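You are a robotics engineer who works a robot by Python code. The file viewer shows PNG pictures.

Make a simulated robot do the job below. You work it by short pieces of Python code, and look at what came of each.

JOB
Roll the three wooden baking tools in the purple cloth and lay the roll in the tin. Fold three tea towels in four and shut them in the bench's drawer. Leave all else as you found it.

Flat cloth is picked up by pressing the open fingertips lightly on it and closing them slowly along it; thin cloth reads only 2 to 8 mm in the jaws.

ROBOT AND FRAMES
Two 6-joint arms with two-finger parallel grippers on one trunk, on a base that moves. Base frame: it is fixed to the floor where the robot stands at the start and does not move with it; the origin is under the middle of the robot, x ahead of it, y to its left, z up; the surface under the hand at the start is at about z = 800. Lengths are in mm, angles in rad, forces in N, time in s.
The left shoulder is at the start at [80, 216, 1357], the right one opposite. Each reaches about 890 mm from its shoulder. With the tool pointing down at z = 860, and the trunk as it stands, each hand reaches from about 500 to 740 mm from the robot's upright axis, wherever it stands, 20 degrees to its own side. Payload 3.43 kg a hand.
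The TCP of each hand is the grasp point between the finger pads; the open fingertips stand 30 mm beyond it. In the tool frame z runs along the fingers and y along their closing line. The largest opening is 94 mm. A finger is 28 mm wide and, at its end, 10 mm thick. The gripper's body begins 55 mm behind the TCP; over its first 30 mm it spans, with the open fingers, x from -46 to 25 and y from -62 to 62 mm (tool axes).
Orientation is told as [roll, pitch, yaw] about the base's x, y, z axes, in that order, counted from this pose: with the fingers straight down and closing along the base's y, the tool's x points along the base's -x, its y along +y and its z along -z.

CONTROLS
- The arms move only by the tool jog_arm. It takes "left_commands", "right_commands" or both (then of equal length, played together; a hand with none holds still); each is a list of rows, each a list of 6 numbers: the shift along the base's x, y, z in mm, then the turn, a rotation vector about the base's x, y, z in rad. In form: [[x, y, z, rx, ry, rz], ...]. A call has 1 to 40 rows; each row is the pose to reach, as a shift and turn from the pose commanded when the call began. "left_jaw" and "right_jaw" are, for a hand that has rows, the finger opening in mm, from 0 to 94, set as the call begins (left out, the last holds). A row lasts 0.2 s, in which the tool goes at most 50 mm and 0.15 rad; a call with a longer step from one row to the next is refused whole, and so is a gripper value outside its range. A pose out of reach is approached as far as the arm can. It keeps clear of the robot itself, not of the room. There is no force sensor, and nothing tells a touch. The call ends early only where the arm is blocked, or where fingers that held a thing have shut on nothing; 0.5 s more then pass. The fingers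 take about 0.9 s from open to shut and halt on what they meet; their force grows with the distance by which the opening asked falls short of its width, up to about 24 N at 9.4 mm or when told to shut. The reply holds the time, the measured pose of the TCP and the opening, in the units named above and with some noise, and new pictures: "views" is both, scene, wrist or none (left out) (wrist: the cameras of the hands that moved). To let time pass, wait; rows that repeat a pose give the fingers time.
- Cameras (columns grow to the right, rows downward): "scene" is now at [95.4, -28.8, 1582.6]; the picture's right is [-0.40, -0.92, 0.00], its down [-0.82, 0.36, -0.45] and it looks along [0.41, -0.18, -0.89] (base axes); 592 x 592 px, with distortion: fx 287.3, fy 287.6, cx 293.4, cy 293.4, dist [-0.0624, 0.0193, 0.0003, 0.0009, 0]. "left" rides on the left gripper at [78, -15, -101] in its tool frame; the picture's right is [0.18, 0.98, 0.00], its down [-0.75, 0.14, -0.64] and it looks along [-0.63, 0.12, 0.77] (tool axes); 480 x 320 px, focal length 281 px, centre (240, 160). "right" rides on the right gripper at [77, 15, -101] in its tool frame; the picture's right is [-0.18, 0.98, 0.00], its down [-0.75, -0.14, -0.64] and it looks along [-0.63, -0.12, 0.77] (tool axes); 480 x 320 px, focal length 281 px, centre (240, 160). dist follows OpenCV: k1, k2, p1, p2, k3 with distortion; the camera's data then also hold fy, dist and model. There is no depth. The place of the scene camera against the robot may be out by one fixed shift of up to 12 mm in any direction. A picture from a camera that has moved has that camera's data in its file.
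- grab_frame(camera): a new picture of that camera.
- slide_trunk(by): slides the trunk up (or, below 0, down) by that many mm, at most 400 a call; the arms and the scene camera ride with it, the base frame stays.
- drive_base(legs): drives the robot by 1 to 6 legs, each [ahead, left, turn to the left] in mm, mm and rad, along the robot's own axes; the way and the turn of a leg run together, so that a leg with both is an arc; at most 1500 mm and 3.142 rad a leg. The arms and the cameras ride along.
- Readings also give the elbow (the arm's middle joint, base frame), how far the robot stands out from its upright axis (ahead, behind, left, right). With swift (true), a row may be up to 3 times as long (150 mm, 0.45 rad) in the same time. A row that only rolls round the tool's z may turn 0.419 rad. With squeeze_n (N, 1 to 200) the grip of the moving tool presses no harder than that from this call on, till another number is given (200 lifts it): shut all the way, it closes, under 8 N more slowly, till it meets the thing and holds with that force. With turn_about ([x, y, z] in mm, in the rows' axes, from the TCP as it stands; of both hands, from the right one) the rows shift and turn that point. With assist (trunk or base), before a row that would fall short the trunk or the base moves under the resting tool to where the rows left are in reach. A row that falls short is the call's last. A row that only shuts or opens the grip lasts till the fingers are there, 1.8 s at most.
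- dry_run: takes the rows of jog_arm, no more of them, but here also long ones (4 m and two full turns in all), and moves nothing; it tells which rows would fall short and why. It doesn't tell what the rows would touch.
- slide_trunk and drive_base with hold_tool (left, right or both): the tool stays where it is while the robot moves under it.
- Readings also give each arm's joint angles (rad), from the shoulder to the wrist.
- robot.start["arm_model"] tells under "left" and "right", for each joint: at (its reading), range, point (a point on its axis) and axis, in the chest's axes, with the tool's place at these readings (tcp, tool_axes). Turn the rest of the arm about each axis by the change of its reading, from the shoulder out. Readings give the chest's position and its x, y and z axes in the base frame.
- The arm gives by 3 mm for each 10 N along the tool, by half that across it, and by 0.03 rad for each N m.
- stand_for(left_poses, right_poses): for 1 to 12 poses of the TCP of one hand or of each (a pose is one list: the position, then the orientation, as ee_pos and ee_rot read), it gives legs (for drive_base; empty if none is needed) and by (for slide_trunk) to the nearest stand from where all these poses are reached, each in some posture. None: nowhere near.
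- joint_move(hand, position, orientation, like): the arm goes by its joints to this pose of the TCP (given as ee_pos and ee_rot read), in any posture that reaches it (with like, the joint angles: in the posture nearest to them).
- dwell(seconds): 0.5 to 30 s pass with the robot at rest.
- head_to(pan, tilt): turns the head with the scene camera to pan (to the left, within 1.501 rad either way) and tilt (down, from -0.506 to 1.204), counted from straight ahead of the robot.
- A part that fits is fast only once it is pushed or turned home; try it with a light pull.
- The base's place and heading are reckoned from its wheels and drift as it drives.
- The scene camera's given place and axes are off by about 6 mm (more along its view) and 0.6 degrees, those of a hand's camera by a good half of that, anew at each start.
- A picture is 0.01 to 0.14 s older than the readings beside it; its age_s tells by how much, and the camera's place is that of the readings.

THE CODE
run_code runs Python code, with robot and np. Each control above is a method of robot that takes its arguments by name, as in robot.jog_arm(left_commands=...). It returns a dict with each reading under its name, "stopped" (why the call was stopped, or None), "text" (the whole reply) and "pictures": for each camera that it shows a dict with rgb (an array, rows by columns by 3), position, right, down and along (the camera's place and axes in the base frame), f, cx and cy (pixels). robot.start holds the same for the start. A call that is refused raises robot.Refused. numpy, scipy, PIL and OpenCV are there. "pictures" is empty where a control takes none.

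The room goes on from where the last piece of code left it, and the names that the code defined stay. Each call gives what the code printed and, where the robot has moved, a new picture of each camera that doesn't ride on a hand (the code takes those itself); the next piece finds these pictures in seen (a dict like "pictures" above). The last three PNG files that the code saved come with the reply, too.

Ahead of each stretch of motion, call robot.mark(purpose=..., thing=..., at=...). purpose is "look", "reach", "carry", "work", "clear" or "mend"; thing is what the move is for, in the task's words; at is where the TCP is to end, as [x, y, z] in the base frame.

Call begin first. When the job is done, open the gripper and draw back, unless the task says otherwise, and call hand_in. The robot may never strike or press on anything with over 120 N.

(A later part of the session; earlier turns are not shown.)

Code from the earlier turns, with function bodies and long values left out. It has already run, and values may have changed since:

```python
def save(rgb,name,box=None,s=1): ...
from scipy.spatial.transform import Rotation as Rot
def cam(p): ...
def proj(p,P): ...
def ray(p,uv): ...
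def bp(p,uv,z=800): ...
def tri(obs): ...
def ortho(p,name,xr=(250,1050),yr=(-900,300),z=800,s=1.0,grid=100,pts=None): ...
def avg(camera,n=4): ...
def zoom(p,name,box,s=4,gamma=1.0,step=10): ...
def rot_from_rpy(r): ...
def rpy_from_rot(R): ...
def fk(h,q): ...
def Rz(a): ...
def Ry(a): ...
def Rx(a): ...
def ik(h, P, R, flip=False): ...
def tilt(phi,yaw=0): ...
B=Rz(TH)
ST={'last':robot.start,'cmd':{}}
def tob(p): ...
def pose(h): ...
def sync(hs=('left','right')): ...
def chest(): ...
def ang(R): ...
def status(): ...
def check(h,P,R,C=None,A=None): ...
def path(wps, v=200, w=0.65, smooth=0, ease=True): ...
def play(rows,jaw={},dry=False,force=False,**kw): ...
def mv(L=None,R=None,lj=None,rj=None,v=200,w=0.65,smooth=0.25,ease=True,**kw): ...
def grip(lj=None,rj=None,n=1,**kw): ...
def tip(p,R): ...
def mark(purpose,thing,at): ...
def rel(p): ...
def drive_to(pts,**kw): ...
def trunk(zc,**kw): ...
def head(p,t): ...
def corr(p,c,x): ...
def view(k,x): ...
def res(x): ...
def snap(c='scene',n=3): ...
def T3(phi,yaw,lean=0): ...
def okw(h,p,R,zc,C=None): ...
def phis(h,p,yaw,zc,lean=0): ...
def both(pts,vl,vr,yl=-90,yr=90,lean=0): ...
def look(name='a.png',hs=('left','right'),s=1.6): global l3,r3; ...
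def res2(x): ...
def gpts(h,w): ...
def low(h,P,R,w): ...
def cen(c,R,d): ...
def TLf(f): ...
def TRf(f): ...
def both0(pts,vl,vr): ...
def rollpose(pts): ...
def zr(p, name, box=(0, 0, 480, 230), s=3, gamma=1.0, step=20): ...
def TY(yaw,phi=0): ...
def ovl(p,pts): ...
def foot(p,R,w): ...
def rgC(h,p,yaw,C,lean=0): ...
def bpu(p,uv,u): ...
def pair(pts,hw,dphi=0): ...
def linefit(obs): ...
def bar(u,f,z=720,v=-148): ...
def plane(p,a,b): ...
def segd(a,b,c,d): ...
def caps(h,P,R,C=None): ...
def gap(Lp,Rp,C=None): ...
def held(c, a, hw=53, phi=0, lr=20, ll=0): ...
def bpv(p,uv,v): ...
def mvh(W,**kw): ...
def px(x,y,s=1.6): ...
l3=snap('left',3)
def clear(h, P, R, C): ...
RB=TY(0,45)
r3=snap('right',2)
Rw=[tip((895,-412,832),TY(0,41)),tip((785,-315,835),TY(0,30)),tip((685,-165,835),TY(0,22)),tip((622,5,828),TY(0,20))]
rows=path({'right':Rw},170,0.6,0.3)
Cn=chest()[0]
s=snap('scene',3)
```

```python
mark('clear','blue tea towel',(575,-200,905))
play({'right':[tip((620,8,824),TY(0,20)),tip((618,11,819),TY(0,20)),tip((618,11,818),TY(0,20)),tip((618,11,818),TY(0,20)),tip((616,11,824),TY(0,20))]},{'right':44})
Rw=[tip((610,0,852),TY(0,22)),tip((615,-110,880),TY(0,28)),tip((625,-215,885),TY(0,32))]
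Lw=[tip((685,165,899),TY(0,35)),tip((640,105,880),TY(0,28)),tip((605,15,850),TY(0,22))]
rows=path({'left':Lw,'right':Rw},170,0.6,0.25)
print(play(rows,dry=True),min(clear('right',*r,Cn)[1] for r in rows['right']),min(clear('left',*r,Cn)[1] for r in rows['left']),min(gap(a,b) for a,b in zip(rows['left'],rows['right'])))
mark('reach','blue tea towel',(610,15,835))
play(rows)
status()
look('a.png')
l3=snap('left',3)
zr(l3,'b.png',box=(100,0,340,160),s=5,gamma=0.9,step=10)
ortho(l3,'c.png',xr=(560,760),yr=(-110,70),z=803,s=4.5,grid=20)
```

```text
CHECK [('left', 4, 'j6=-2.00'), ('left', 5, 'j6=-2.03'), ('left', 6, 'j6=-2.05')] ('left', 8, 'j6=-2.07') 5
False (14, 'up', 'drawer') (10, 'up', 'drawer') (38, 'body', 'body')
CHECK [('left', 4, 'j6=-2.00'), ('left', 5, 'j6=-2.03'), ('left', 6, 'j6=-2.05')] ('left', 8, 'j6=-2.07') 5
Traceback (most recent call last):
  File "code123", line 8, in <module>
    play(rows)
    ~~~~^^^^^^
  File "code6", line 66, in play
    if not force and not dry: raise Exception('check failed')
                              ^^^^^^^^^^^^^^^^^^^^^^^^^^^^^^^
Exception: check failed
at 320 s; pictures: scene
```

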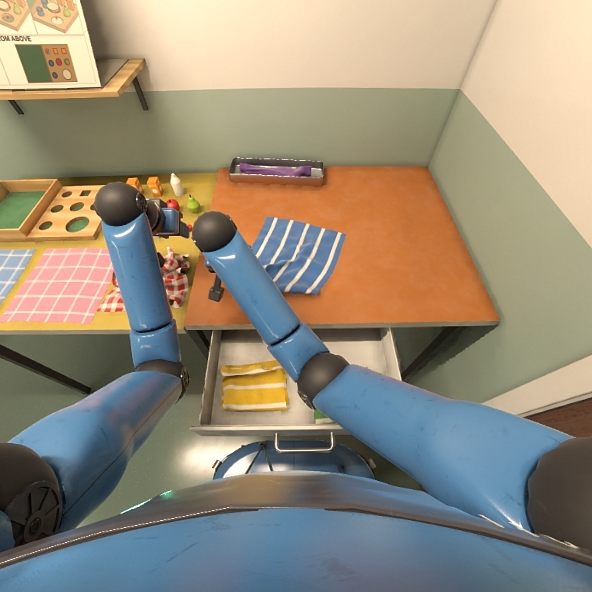

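```python
rA=snap('right',2)
zr(rA,'c.png',box=(100,0,340,160),s=5,gamma=0.9,step=10)
mark('clear','blue tea towel',(590,-200,905))
trunk(1290)
Cn=chest()[0]
Rw=[tip((610,-90,925),TY(0,22)),tip((600,-210,890),TY(0,24))]
Lw=[tip((650,115,950),TY(0,28)),tip((600,15,855),TY(0,20))]
rows=path({'left':Lw,'right':Rw},200,0.6,0.25)
print(play(rows,dry=True),min(clear('right',*r,Cn)[1] for r in rows['right']),min(clear('left',*r,Cn)[1] for r in rows['left']),min(gap(a,b) for a,b in zip(rows['left'],rows['right'])))
mark('reach','blue tea towel',(610,15,835))
play(rows)
status()
look('a.png')
l3=snap('left',3)
zr(l3,'b.png',box=(100,0,340,160),s=5,gamma=0.9,step=10)
```

```text
True (104, 'up', 'drawer') (101, 'up', 'drawer') (39, 'body', 'body')
left [589.1  14.4 884. ] tip [599.5  14.4 855.9] err [-0.6 -0.6  0.8] rv [  0.  -20.3   0.2] open 40.3 q [-0.2, 0.17, 0.0, 1.96, -0.08, -1.79, 0.18]
right [ 587.9 -210.5  918.1] tip [ 599.9 -210.4  890.6] err [ 0.1 -0.5  0.7] rv [  0.2 -23.6   0.2] open 44.0 q [-0.34, 0.22, 0.0, 2.01, -0.13, -1.83, 0.27]
t 323.6 chest [  59.8 -123.3 1287.8] hd 0.03 stopped None out [550.0, 380.0, 350.0, 370.0]
at 324 s; pictures: scene, c.png, a.png, b.png
```

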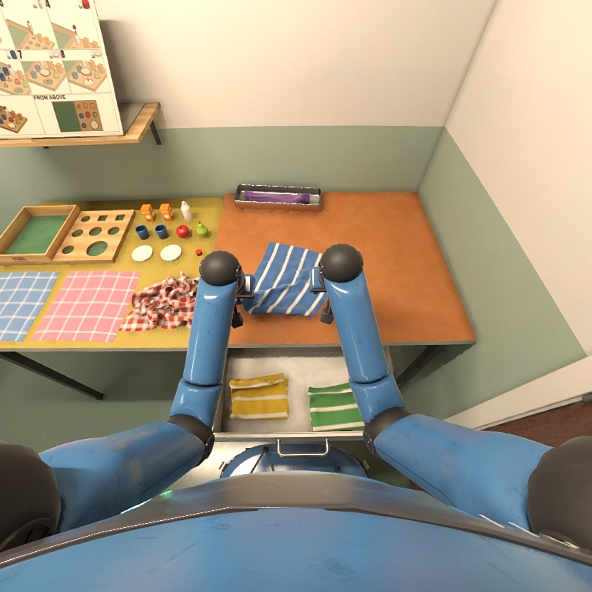

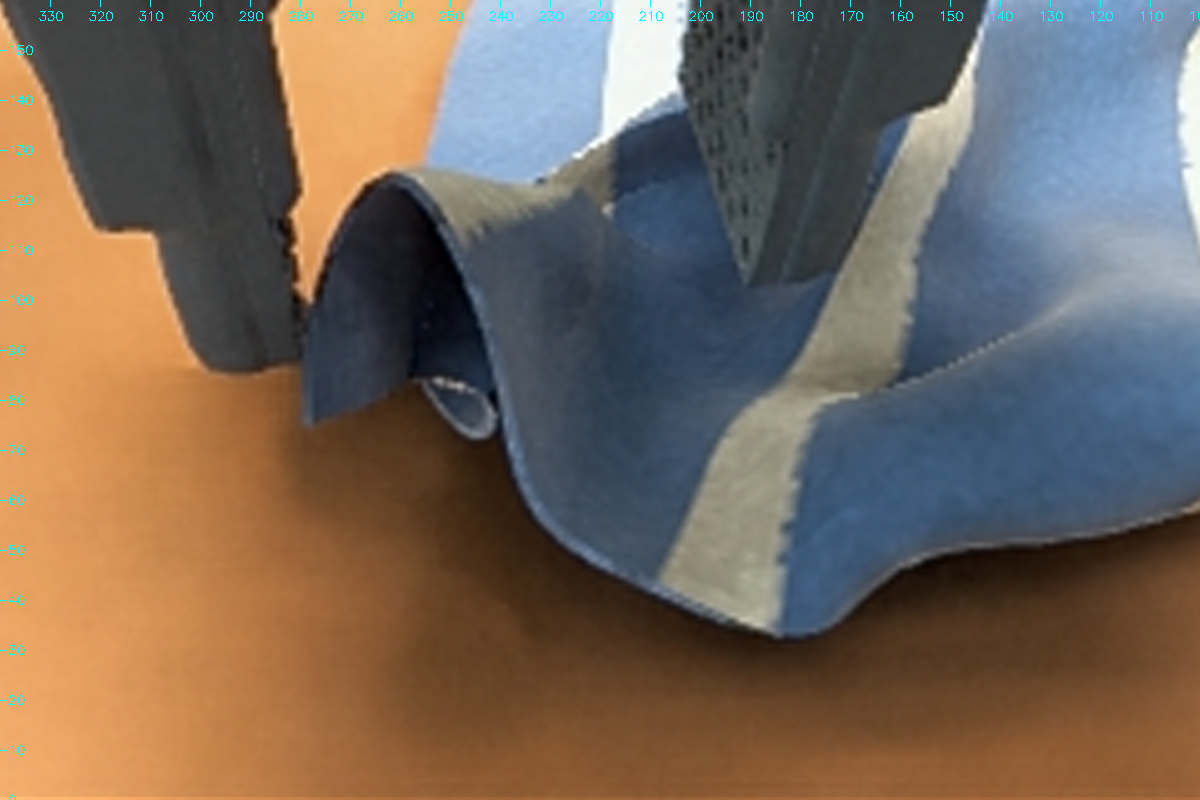

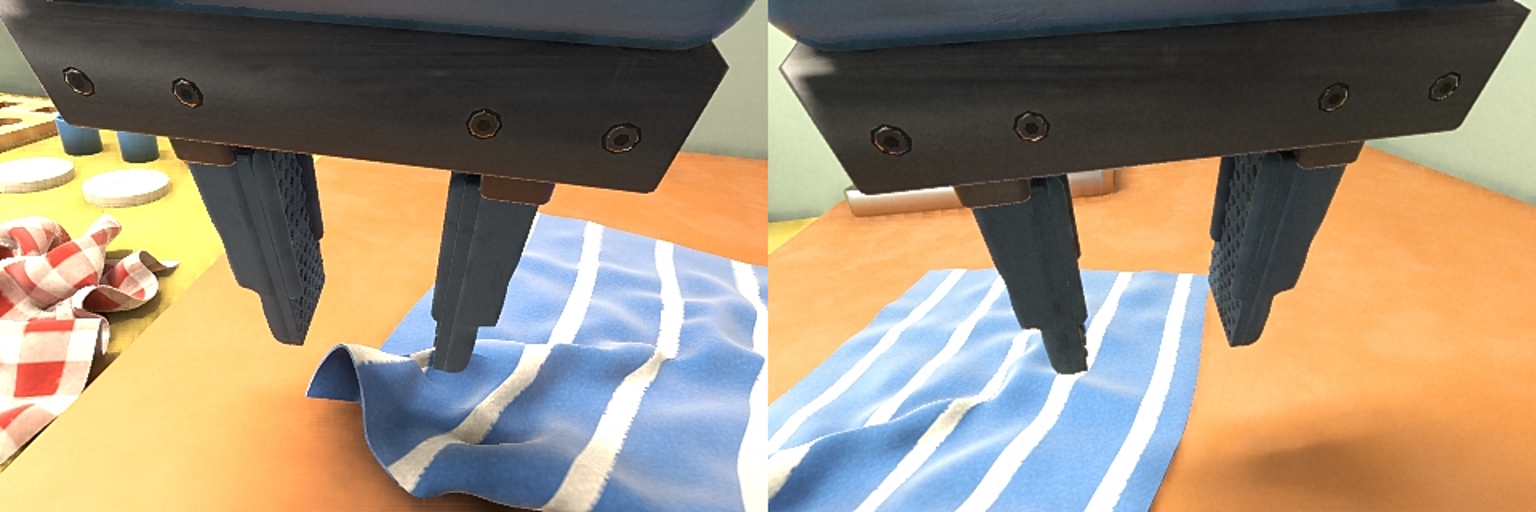

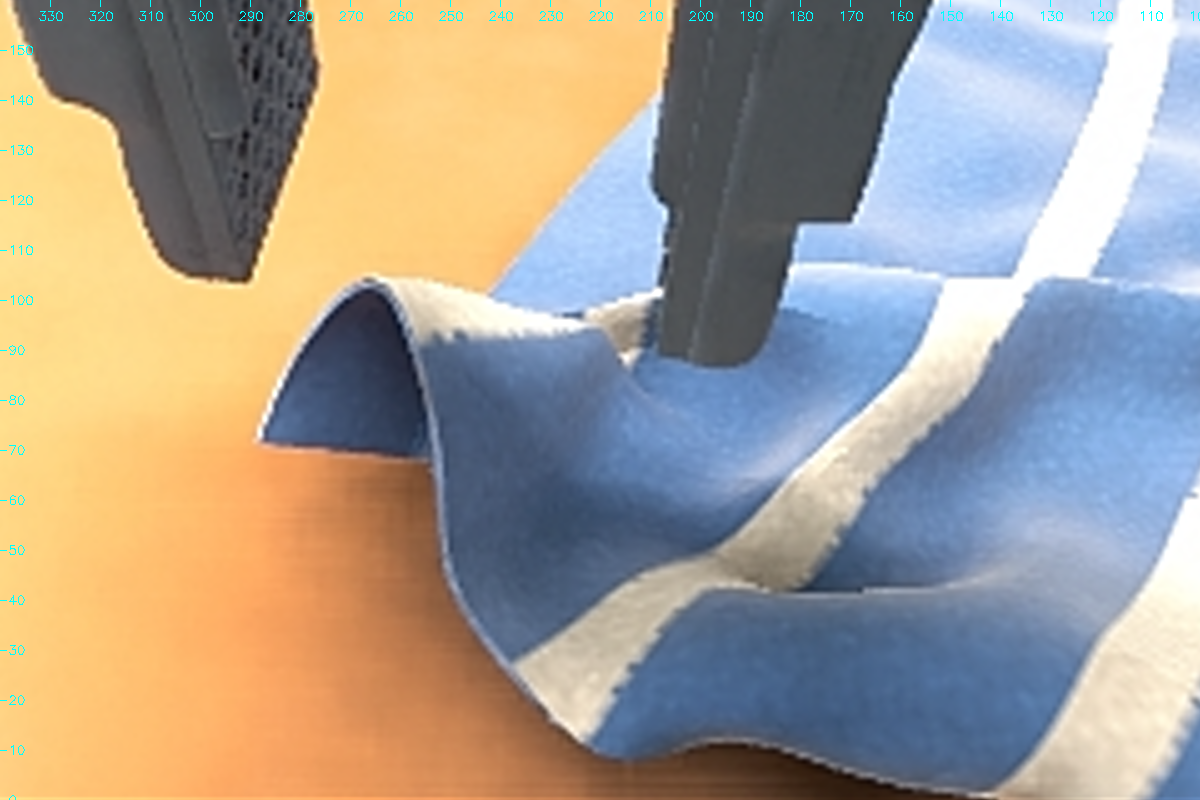

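```python
for n,a,b in [('A',(288,71.5),(279,75)),('arch top',(266,104),(262,125)),('ridge',(222,96),(228,122)),('stripe2',(230,19),(196,38)),('s1 end',(214,87),(218,116))]:
    print(n,tri([(l3,np.array([a])),(rA,np.array([b]))]))
s=snap('scene',3)
ortho(s,'b.png',xr=(520,900),yr=(-320,80),z=803,s=2.5,grid=50)
```

```text
A (array([570.3,  30.5, 848. ]), [1.6, 1.6])
arch top (array([580.3,  22.3, 861. ]), [1.8, 1.8])
ridge (array([618.2,   2.7, 826.7]), [1.3, 1.3])
stripe2 (array([566.8,   0.7, 823.1]), [1.2, 1.2])
s1 end (array([617.9,  -2.9, 821. ]), [0.8, 0.8])
at 324 s; pictures: b.png
```

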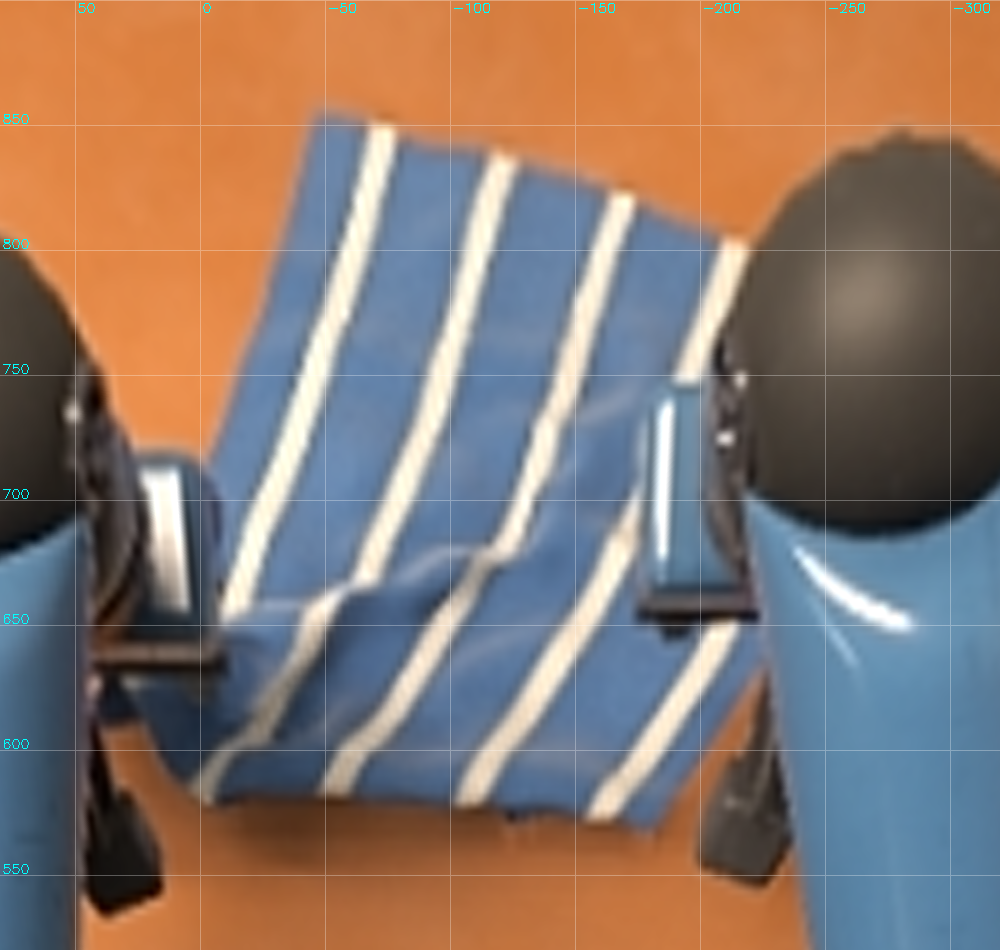

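```python
zoom(s,'a.png',(228,285,278,325),s=20,gamma=0.7,step=5)
for z in (802,810,820,830,840):
    print(z,bp(l3,np.array([[288,71.5],[266,104],[222,96],[230,19],[254,68]]),z)[:,:2].round().tolist())
    print('   ',bp(rA,np.array([[279,75],[262,125],[228,122],[196,38],[258,85]]),z)[:,:2].round().tolist())
```

```text
802 [[612.0, 46.0], [648.0, 40.0], [647.0, 4.0], [582.0, 1.0], [615.0, 22.0]]
    [[613.0, 34.0], [657.0, 19.0], [648.0, -3.0], [580.0, -4.0], [618.0, 21.0]]
810 [[605.0, 43.0], [639.0, 37.0], [638.0, 4.0], [577.0, 1.0], [607.0, 21.0]]
    [[605.0, 33.0], [646.0, 20.0], [637.0, -1.0], [575.0, -2.0], [610.0, 21.0]]
820 [[597.0, 40.0], [628.0, 35.0], [627.0, 4.0], [570.0, 1.0], [599.0, 20.0]]
    [[596.0, 32.0], [633.0, 20.0], [625.0, 1.0], [568.0, -0.0], [600.0, 22.0]]
830 [[588.0, 37.0], [617.0, 32.0], [616.0, 3.0], [564.0, 1.0], [590.0, 18.0]]
    [[586.0, 31.0], [619.0, 20.0], [612.0, 3.0], [561.0, 2.0], [589.0, 22.0]]
840 [[579.0, 34.0], [606.0, 29.0], [605.0, 3.0], [557.0, 0.0], [581.0, 16.0]]
    [[576.0, 31.0], [606.0, 21.0], [599.0, 5.0], [553.0, 5.0], [579.0, 22.0]]
at 324 s; pictures: a.png
```

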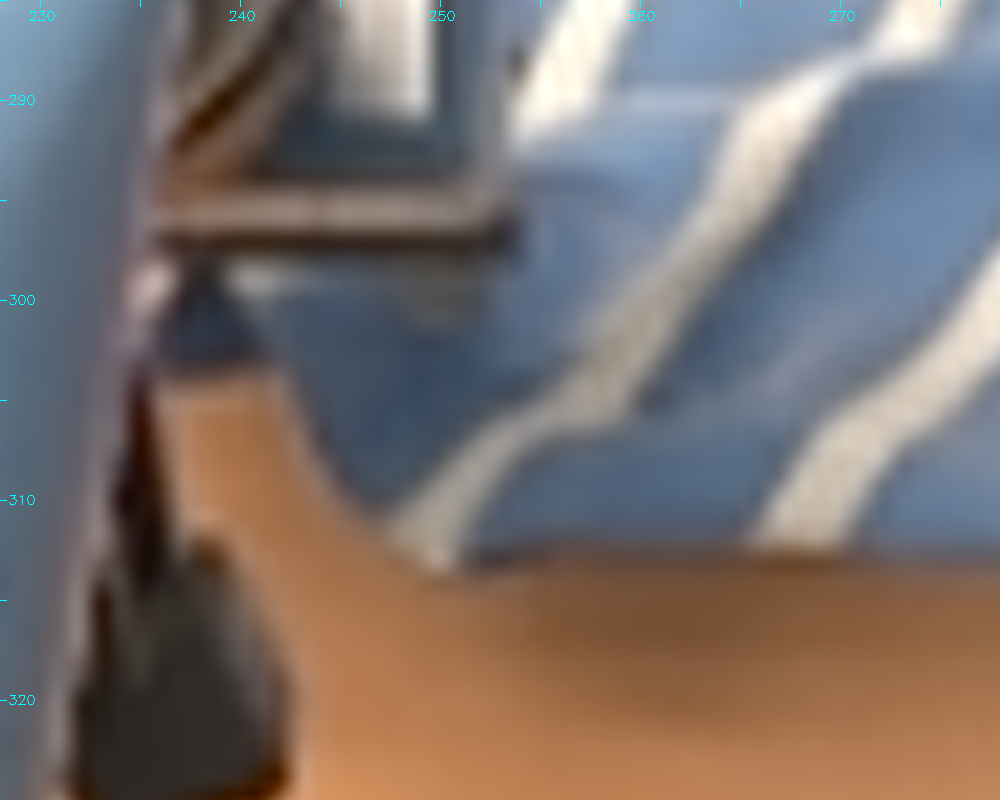

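```python
for n,a,b in [('arch top',(266,104),(238,297.5)),('stripe2',(230,19),(248.8,312.5)),('flap edge',(262,69),(240,303.7)),('s2 bump',(193,47),(256,306))]:
    print(n,tri([(l3,np.array([a])),(s,np.array([b]))]))
```

```text
arch top (array([611.7,  29.8, 834.8]), [0.8, 0.8])
stripe2 (array([584.2,   1.2, 799.1]), [0.2, 0.2])
flap edge (array([605.6,  26.2, 811.7]), [0.1, 0.1])
s2 bump (array([600.4, -18.9, 808.5]), [0.7, 0.7])
at 324 s; pictures: none, as the robot has not moved
```

```python
RA=TY(-50,18)
mark('reach','blue tea towel',(607,23,840))
Lw=[tip((605,24,850),TY(-45,18)),tip((609,21,832),RA),tip((613,16,811),RA)]
rows=path({'left':Lw},[100,100,70],0.7,0.12)
print(play(rows,dry=True),min(gap(a,ST['cmd']['right']) for a in rows['left']))
play(rows,{'left':46})
l4=snap('left',2)
zr(l4,'a.png',box=(130,20,370,180),s=4,gamma=0.8,step=10)
status()
```

```text
True (83, 'body', 'body')
left [606.9  22.7 840.6] tip [612.8  15.6 812. ] err [-0.2 -0.4  1.1] rv [ -7.8 -16.7 -49.6] open 46.5 q [-0.05, 0.24, 0.0, 1.74, 0.23, -1.76, -0.76]
right [ 587.8 -210.1  918.3] tip [ 599.8 -210.   890.8] err [-0.  -0.1  0.9] rv [  0.  -23.6   0.2] open 44.0 q [-0.34, 0.22, 0.0, 2.01, -0.14, -1.83, 0.27]
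t 326.0 chest [  59.6 -123.3 1287.8] hd 0.02 stopped None out [590.0, 380.0, 350.0, 370.0]
at 326 s; pictures: scene, a.png
```

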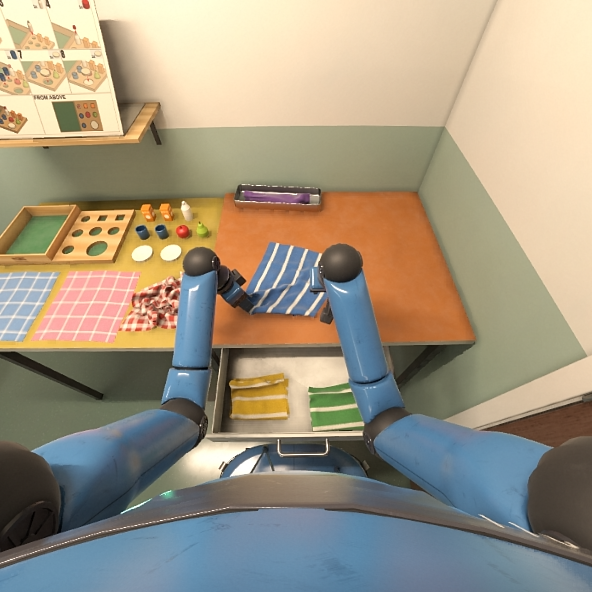

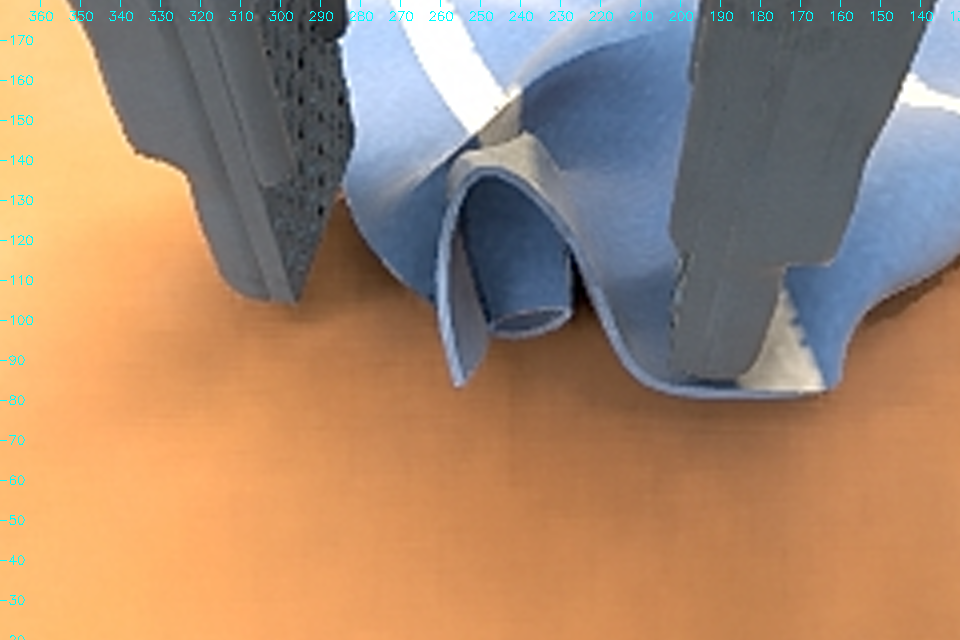

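```python
play({'left':[tip((610.5,19,812.5),RA)]+[tip((609,20.5,813),RA)]*4},{'left':0},squeeze_n=20)
l4=snap('left',2)
zr(l4,'a.png',box=(130,20,370,180),s=4,gamma=0.8,step=10)
status()
```

```text
left [603.4  27.3 842.7] tip [609.4  20.  814.2] err [ 0.4 -0.3  1.2] rv [ -8.2 -17.  -49.6] open 9.0 q [-0.04, 0.23, 0.0, 1.76, 0.24, -1.76, -0.76]
right [ 587.8 -210.1  918.3] tip [ 599.8 -210.   890.8] err [-0.  -0.1  0.9] rv [  0.2 -23.6   0.2] open 44.0 q [-0.34, 0.22, 0.0, 2.01, -0.14, -1.83, 0.27]
t 327.5 chest [  59.6 -123.3 1287.8] hd 0.02 stopped None out [590.0, 380.0, 350.0, 370.0]
at 328 s; pictures: scene, a.png
```

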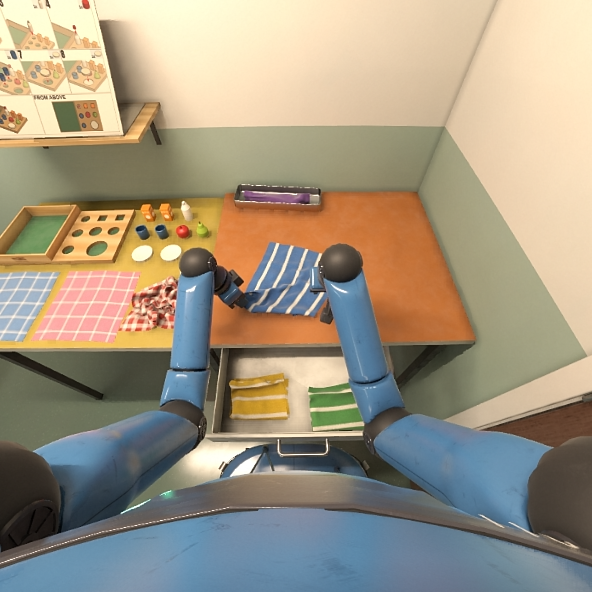

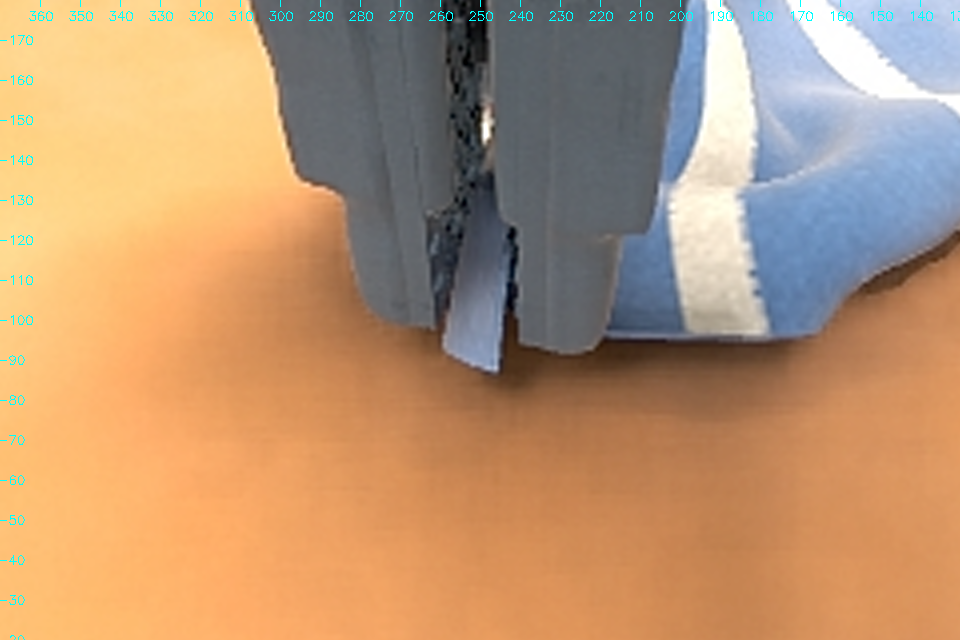

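```python
mark('mend','blue tea towel',(590,-10,1075))
Lw=[tip((608,22,835),TY(-42,18)),tip((600,10,875),TY(-10,20))]
Rw=[tip((590,-225,890),TY(5,24)),tip((560,-265,885),TY(25,24))]
mv(Lw,Rw,lj=0,v=120,squeeze_n=200)
status()
l4=snap('left',1)
zr(l4,'b.png',box=(130,0,370,180),s=4,gamma=0.8,step=10)
if ST['last']['left_opening']>1:
    trunk(1440,hold_tool='right')
    status()
    look('a.png')
    s=snap('scene',3)
    zoom(s,'c.png',(210,230,390,370),s=6)
```

```text
left [590.1  11.4 904.3] tip [600.3   9.7 876.1] err [ 0.2 -0.4  1.1] rv [ -1.6 -20.2 -10. ] open 8.7 q [-0.18, 0.2, 0.0, 2.0, -0.0, -1.85, 0.0]
right [ 548.5 -270.3  912.8] tip [ 559.6 -265.1  885.4] err [-0.4 -0.2  0.4] rv [  5.5 -23.7  24.5] open 44.0 q [-0.1, 0.08, 0.0, 2.17, 0.14, -1.85, -0.27]
t 329.3 chest [  59.6 -123.3 1287.8] hd 0.03 stopped None out [560.0, 380.0, 350.0, 370.0]
left [ 590.    11.5 1055.9] tip [ 600.2    9.7 1027.7] err [0. 0. 0.] rv [ -1.6 -20.1 -10.1] open 8.7 q [-0.18, 0.2, 0.0, 2.0, -0.0, -1.84, -0.0]
right [ 548.6 -270.3  912.3] tip [ 559.5 -265.   884.9] err [0. 0. 0.] rv [  5.6 -23.4  24.9] open 44.0 q [-0.1, -0.06, 0.0, 1.81, 0.15, -1.37, -0.35]
t 332.1 chest [  59.5 -123.3 1440.8] hd 0.02 stopped None out [560.0, 380.0, 350.0, 370.0]
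at 333 s; pictures: scene, b.png, a.png, c.png
```

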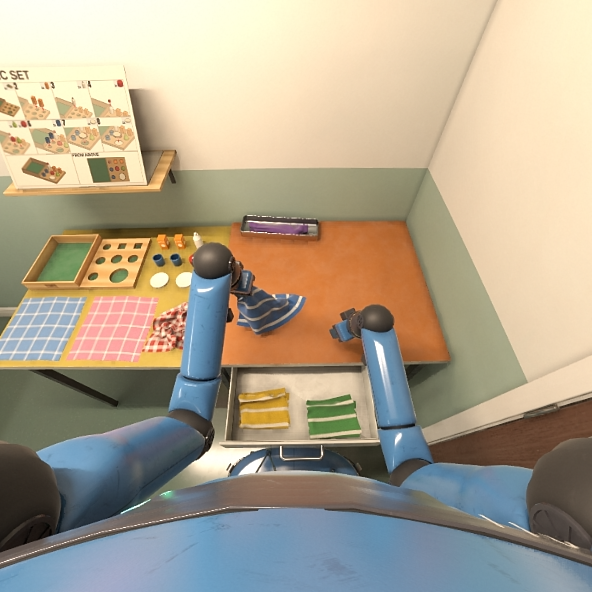

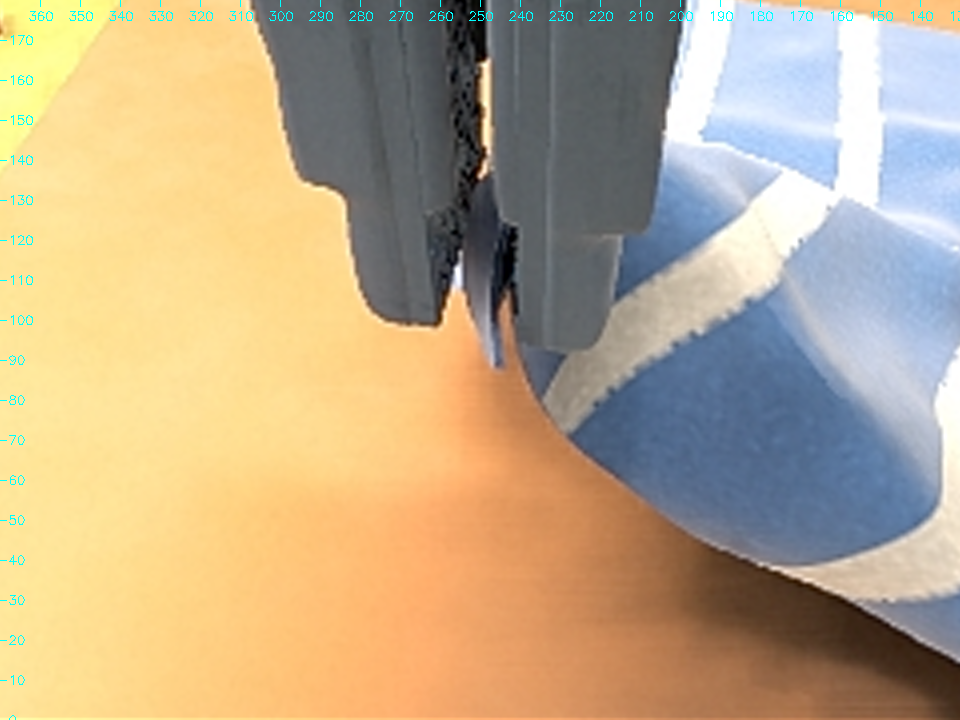

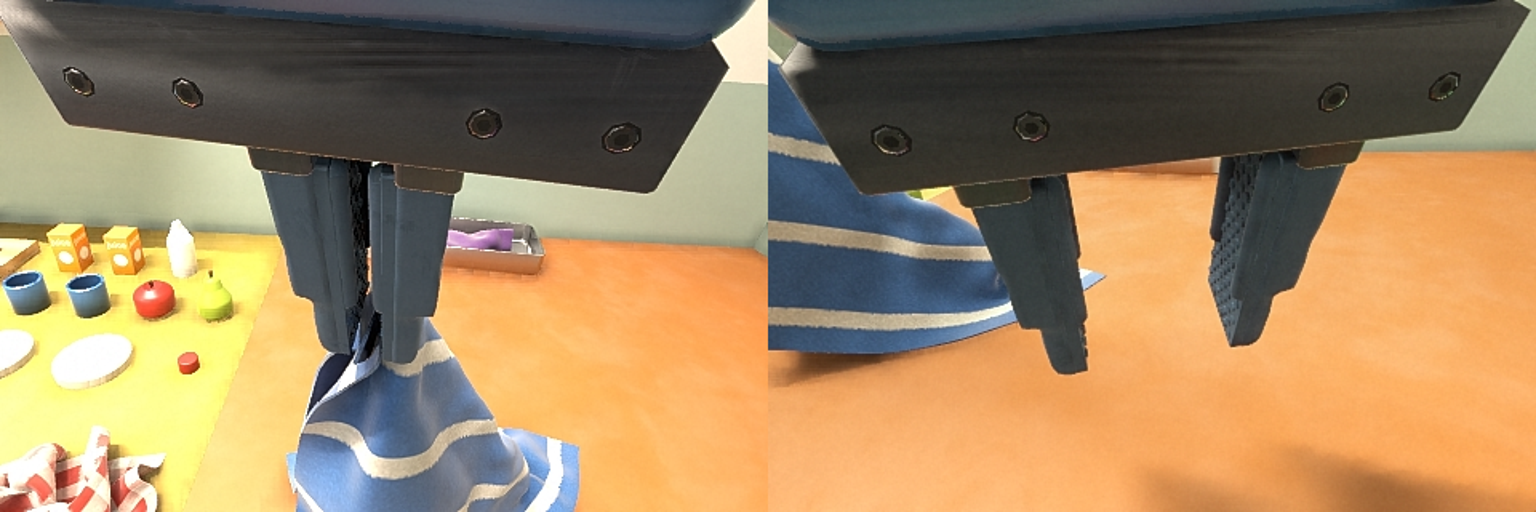

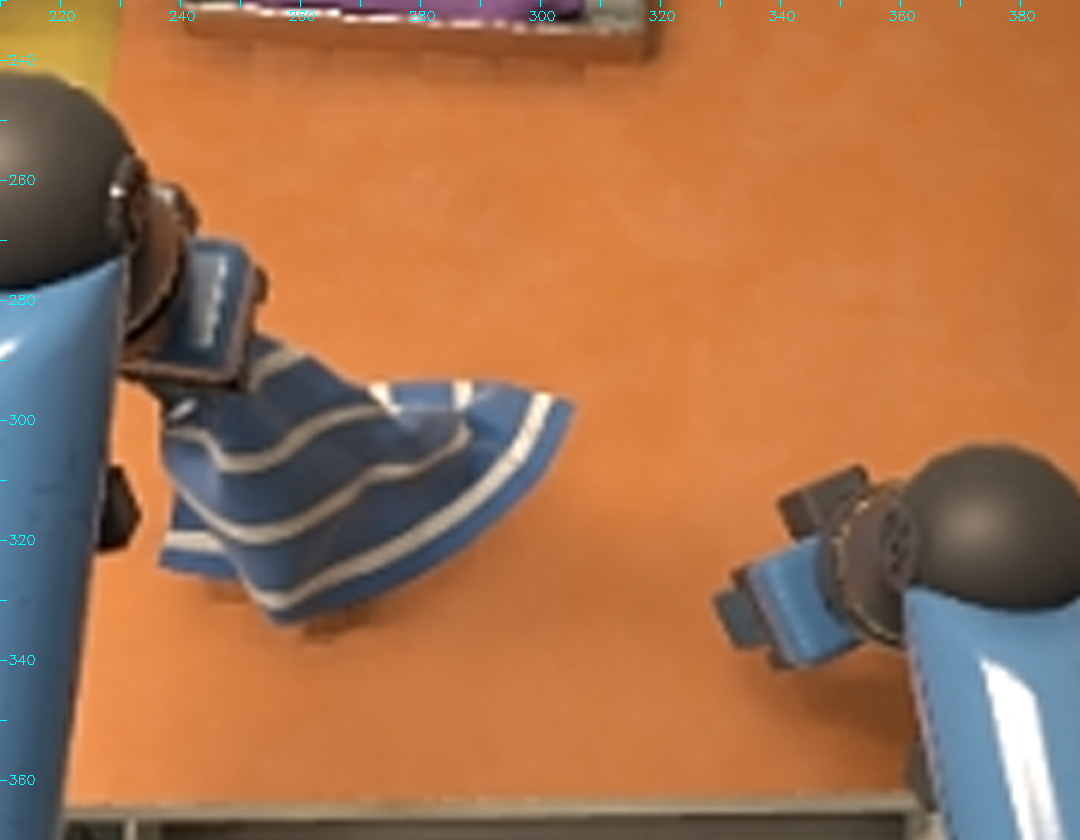

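```python
l3=snap('left',3)
zr(l3,'a.png',box=(100,0,340,140),s=5,gamma=0.8,step=10)
print('C',bp(s,np.array([[305.5,297]]),801).round(),bp(l3,np.array([px(579,448)]),801).round())
for z in (801,815,830):
    print(z,bp(s,np.array([[236.5,324.3],[256,334],[275,328],[290,316],[272,294]]),z)[:,:2].round().tolist(),bp(l3,np.array([px(287,453),px(290,480)]),z)[:,:2].round().tolist())
```

```text
C [[ 733. -170.  801.]] [[ 728. -173.  801.]]
801 [[625.0, 65.0], [589.0, -3.0], [611.0, -65.0], [656.0, -114.0], [747.0, -50.0]] [[715.0, 72.0], [692.0, 66.0]]
815 [[618.0, 62.0], [583.0, -5.0], [604.0, -66.0], [649.0, -115.0], [737.0, -51.0]] [[705.0, 70.0], [683.0, 64.0]]
830 [[610.0, 59.0], [575.0, -7.0], [596.0, -67.0], [640.0, -115.0], [727.0, -52.0]] [[694.0, 67.0], [673.0, 61.0]]
at 333 s; pictures: a.png
```

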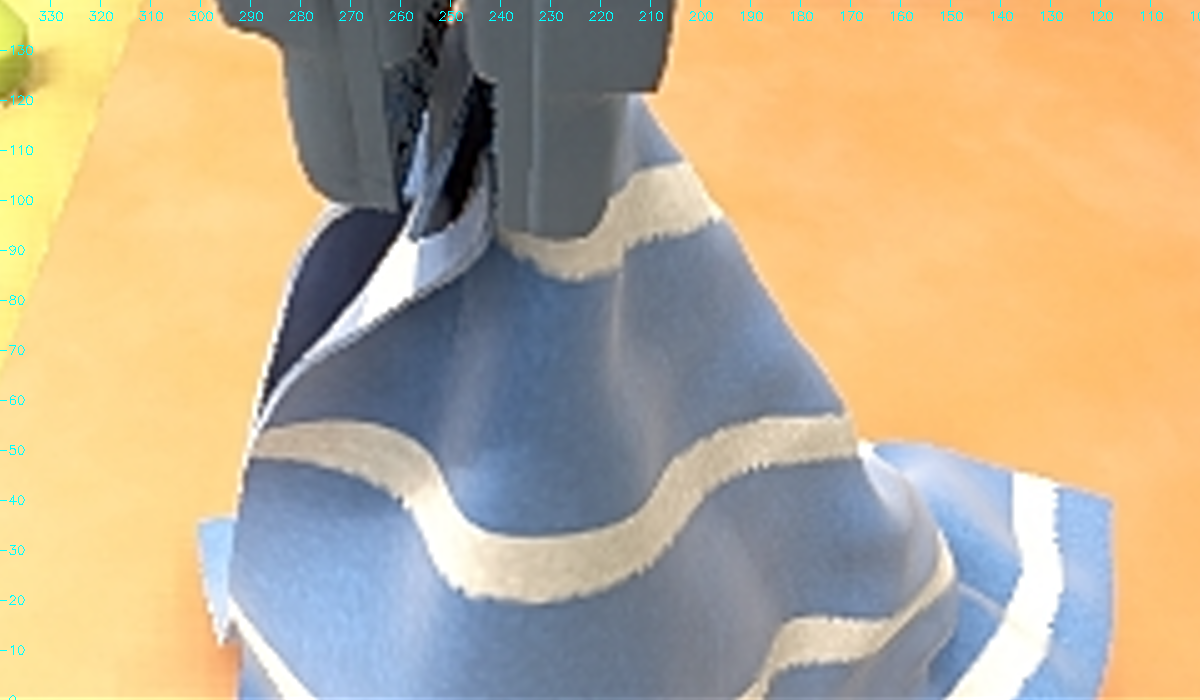

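```python
Cn=chest()[0]
Lw=[tip((578,-110,1040),TY(10,20)),tip((570,-250,1040),TY(35,20))]
Rw=[tip((545,-360,895),TY(40,20)),tip((530,-450,900),TY(58,16))]
rows=path({'left':Lw,'right':Rw},140,0.6,0.25)
print(play(rows,dry=True),min(clear('right',*r,Cn) for r in rows['right']),min(gap(a,b) for a,b in zip(rows['left'],rows['right'])))
```

```text
True ((74, 'cam', 'wall'), (83, 'fore', 'wall')) (92, 'cam', 'fore')
at 333 s; pictures: none, as the robot has not moved
```

```python
mark('mend','blue tea towel',(562,-256,1068))
play(rows)
status()
look('a.png')
s=snap('scene',3)
zoom(s,'c.png',(250,250,430,390),s=6)
```

```text
left [ 561.5 -255.7 1069.1] tip [ 570.1 -249.9 1041. ] err [-0.1  0.1  0.9] rv [  5.9 -19.7  34.8] open 8.4 q [-0.82, 0.58, 0.0, 1.44, -0.37, -1.94, 1.28]
right [ 525.8 -457.4  929.5] tip [ 530.4 -450.6  900.7] err [ 0.2 -0.4  0.7] rv [  7.7 -14.8  57.4] open 44.0 q [0.44, 0.1, 0.0, 1.72, 0.28, -1.77, -1.38]
t 335.9 chest [  59.6 -123.5 1440.8] hd 0.02 stopped None out [530.0, 380.0, 350.0, 440.0]
at 338 s; pictures: scene, a.png, c.png
```

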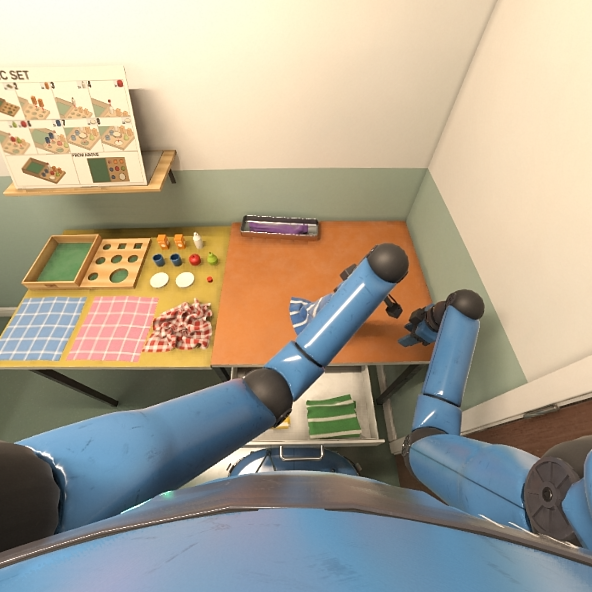

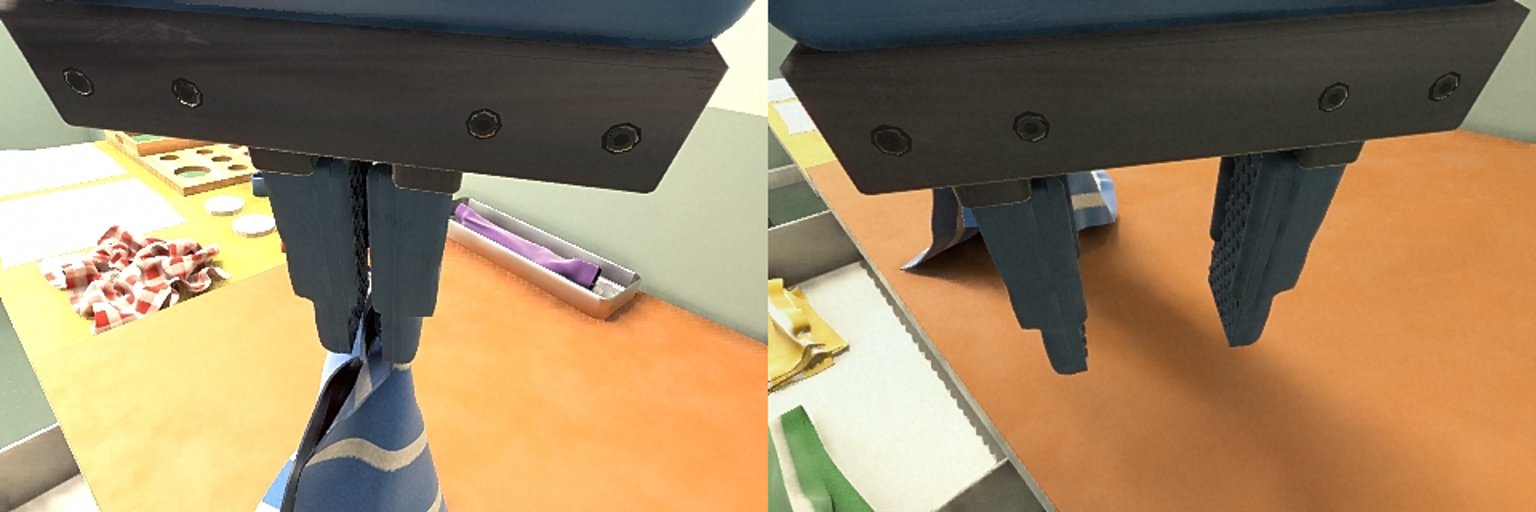

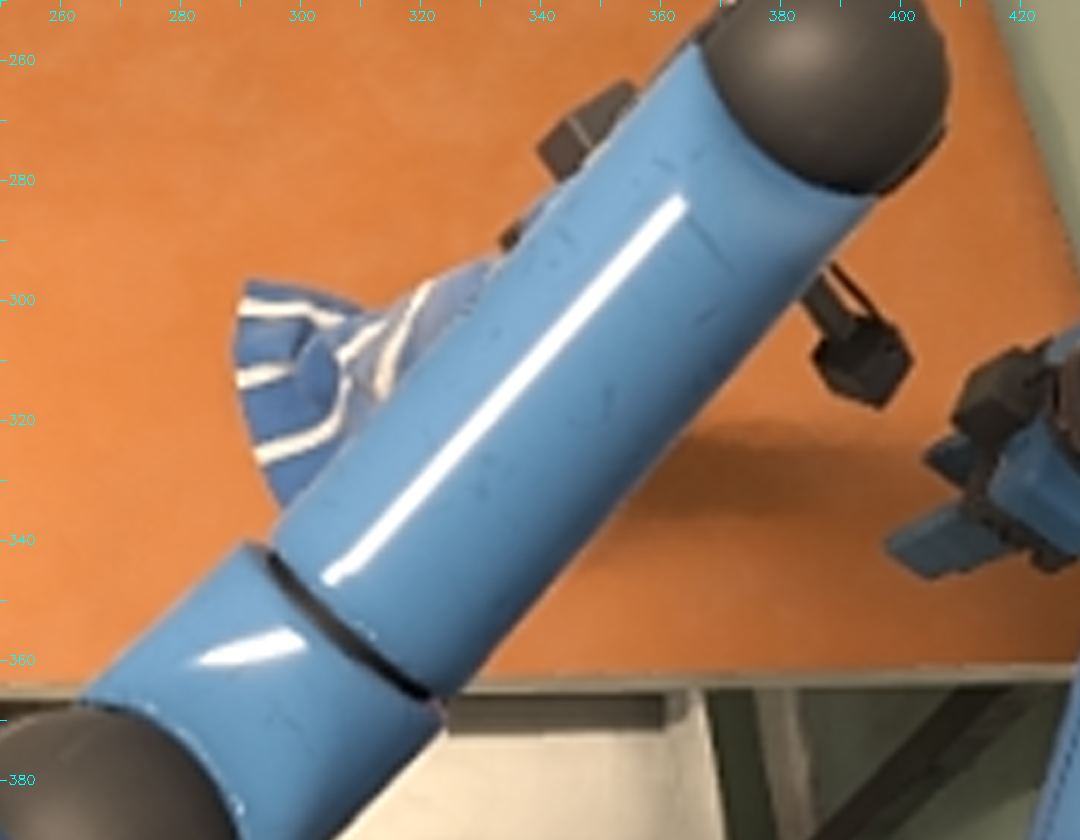

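```python
l3=snap('left',3);r3=snap('right',3)
zr(r3,'a.png',box=(240,120,420,220),s=7,gamma=0.7,step=10)
zr(l3,'b.png',box=(160,0,360,130),s=6,gamma=0.7,step=10)
ortho(s,'c.png',xr=(470,800),yr=(-420,-50),z=802,s=3,grid=50)
print(bp(r3,np.array([px(901,269),px(1116,218),px(1080,232),px(975,235)]),802).round())
```

```text
[[ 502. -173.  802.]
 [ 677. -237.  802.]
 [ 638. -233.  802.]
 [ 569. -166.  802.]]
at 338 s; pictures: a.png, b.png, c.png
```

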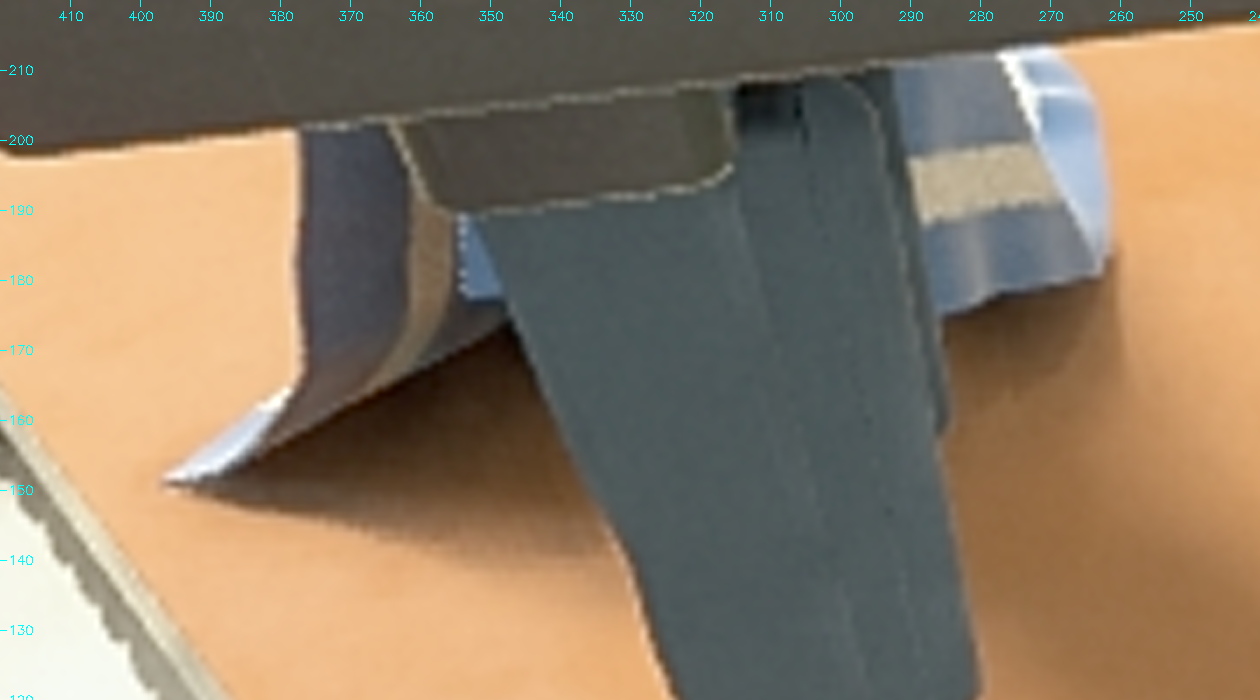

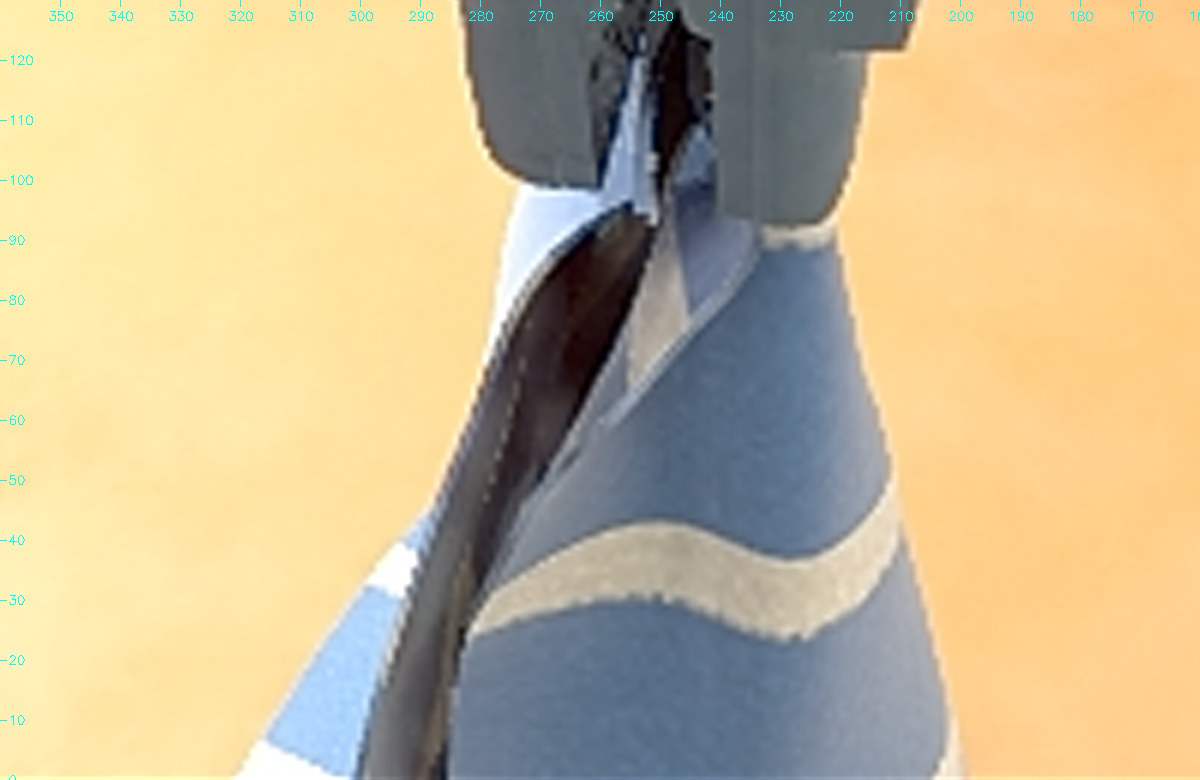

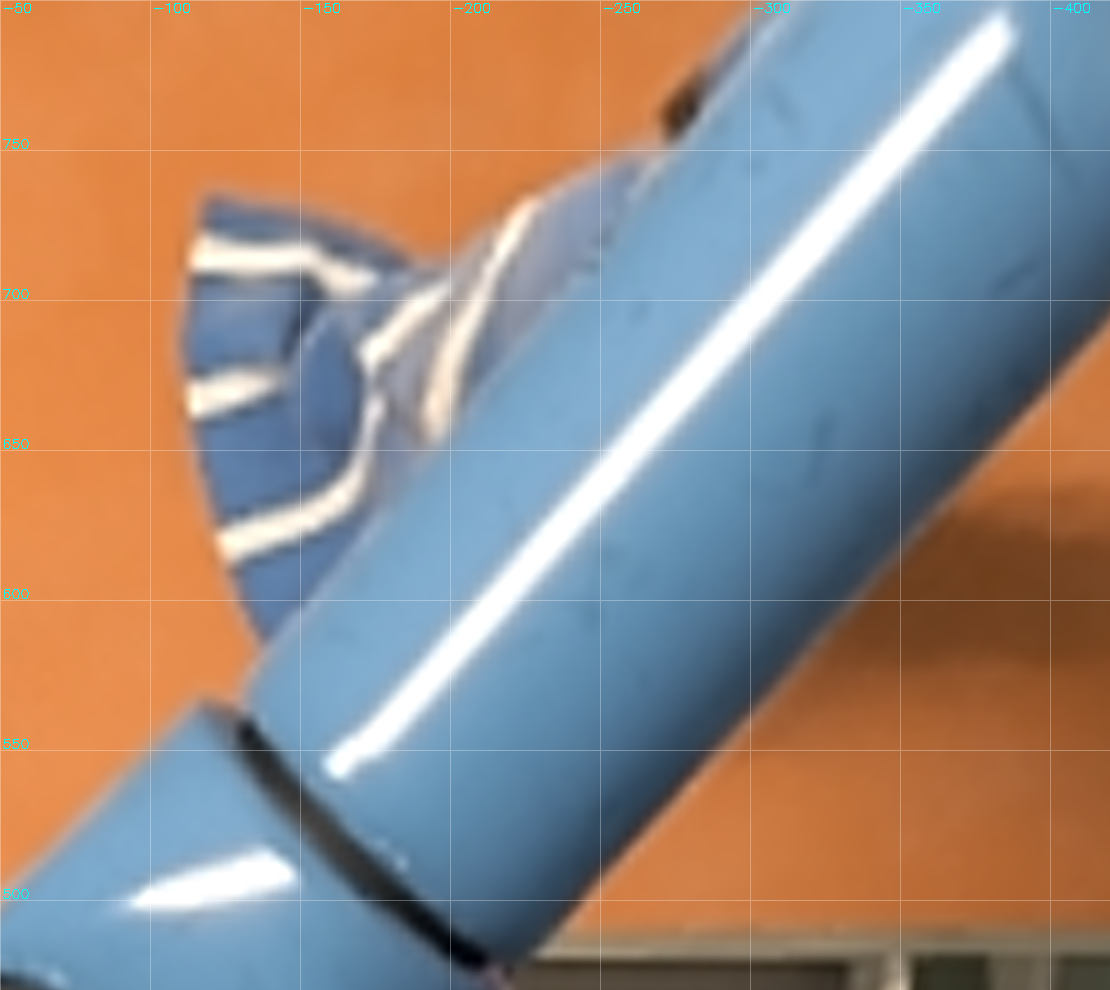

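```python
for z in (820,835,850): print(z,bp(r3,np.array([[354,177.5],[345,176.5],[285,175]]),z)[:,:2].round().tolist())
rB=r3
Rw=[tip((465,-370,905),TY(25,38)),tip((465,-232,880),TY(-8,62))]
rows=path({'right':Rw},160,0.65,0.25)
print(play(rows,dry=True),min(clear('right',*r,Cn) for r in rows['right']),min(gap(ST['cmd']['left'],b) for b in rows['right']))
G=tip((570,-240,850),TY(-12,65))
print(check('right',*G),clear('right',*G,Cn),gap(ST['cmd']['left'],G))
print([ (np.round(caps('right',*r)[0][1]).tolist()) for r in rows['right'][::3]])
P0,Rr=ST['cmd']['right']
rr=[np.r_[B@(P-P0),B@Rot.from_matrix(R@Rr.T).as_rotvec()].round(5).tolist() for P,R in rows['right']+[G]]
print(robot.dry_run(right_commands=rr)['text'][:600])
```

```text
820 [[561.0, -180.0], [568.0, -192.0], [623.0, -257.0]]
835 [[553.0, -209.0], [559.0, -220.0], [610.0, -279.0]]
850 [[544.0, -238.0], [551.0, -248.0], [596.0, -302.0]]
True ((71, 'cam', 'drawer'), (146, 'up', 'wall')) (91, 'cam', 'wrist')
(None, array([-0.6, -0.2,  0. ,  1.5,  1.2, -0.7, -1.5])) ((33, 'cam', 'drawer'), (125, 'fore', 'drawer')) (111, 'fing', 'blk')
[[200.0, -367.0, 1083.0], [118.0, -328.0, 1077.0], [26.0, -297.0, 1097.0], [-15.0, -388.0, 1115.0], [60.0, -429.0, 1097.0]]
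every row is in reach
at 338 s; pictures: scene
```

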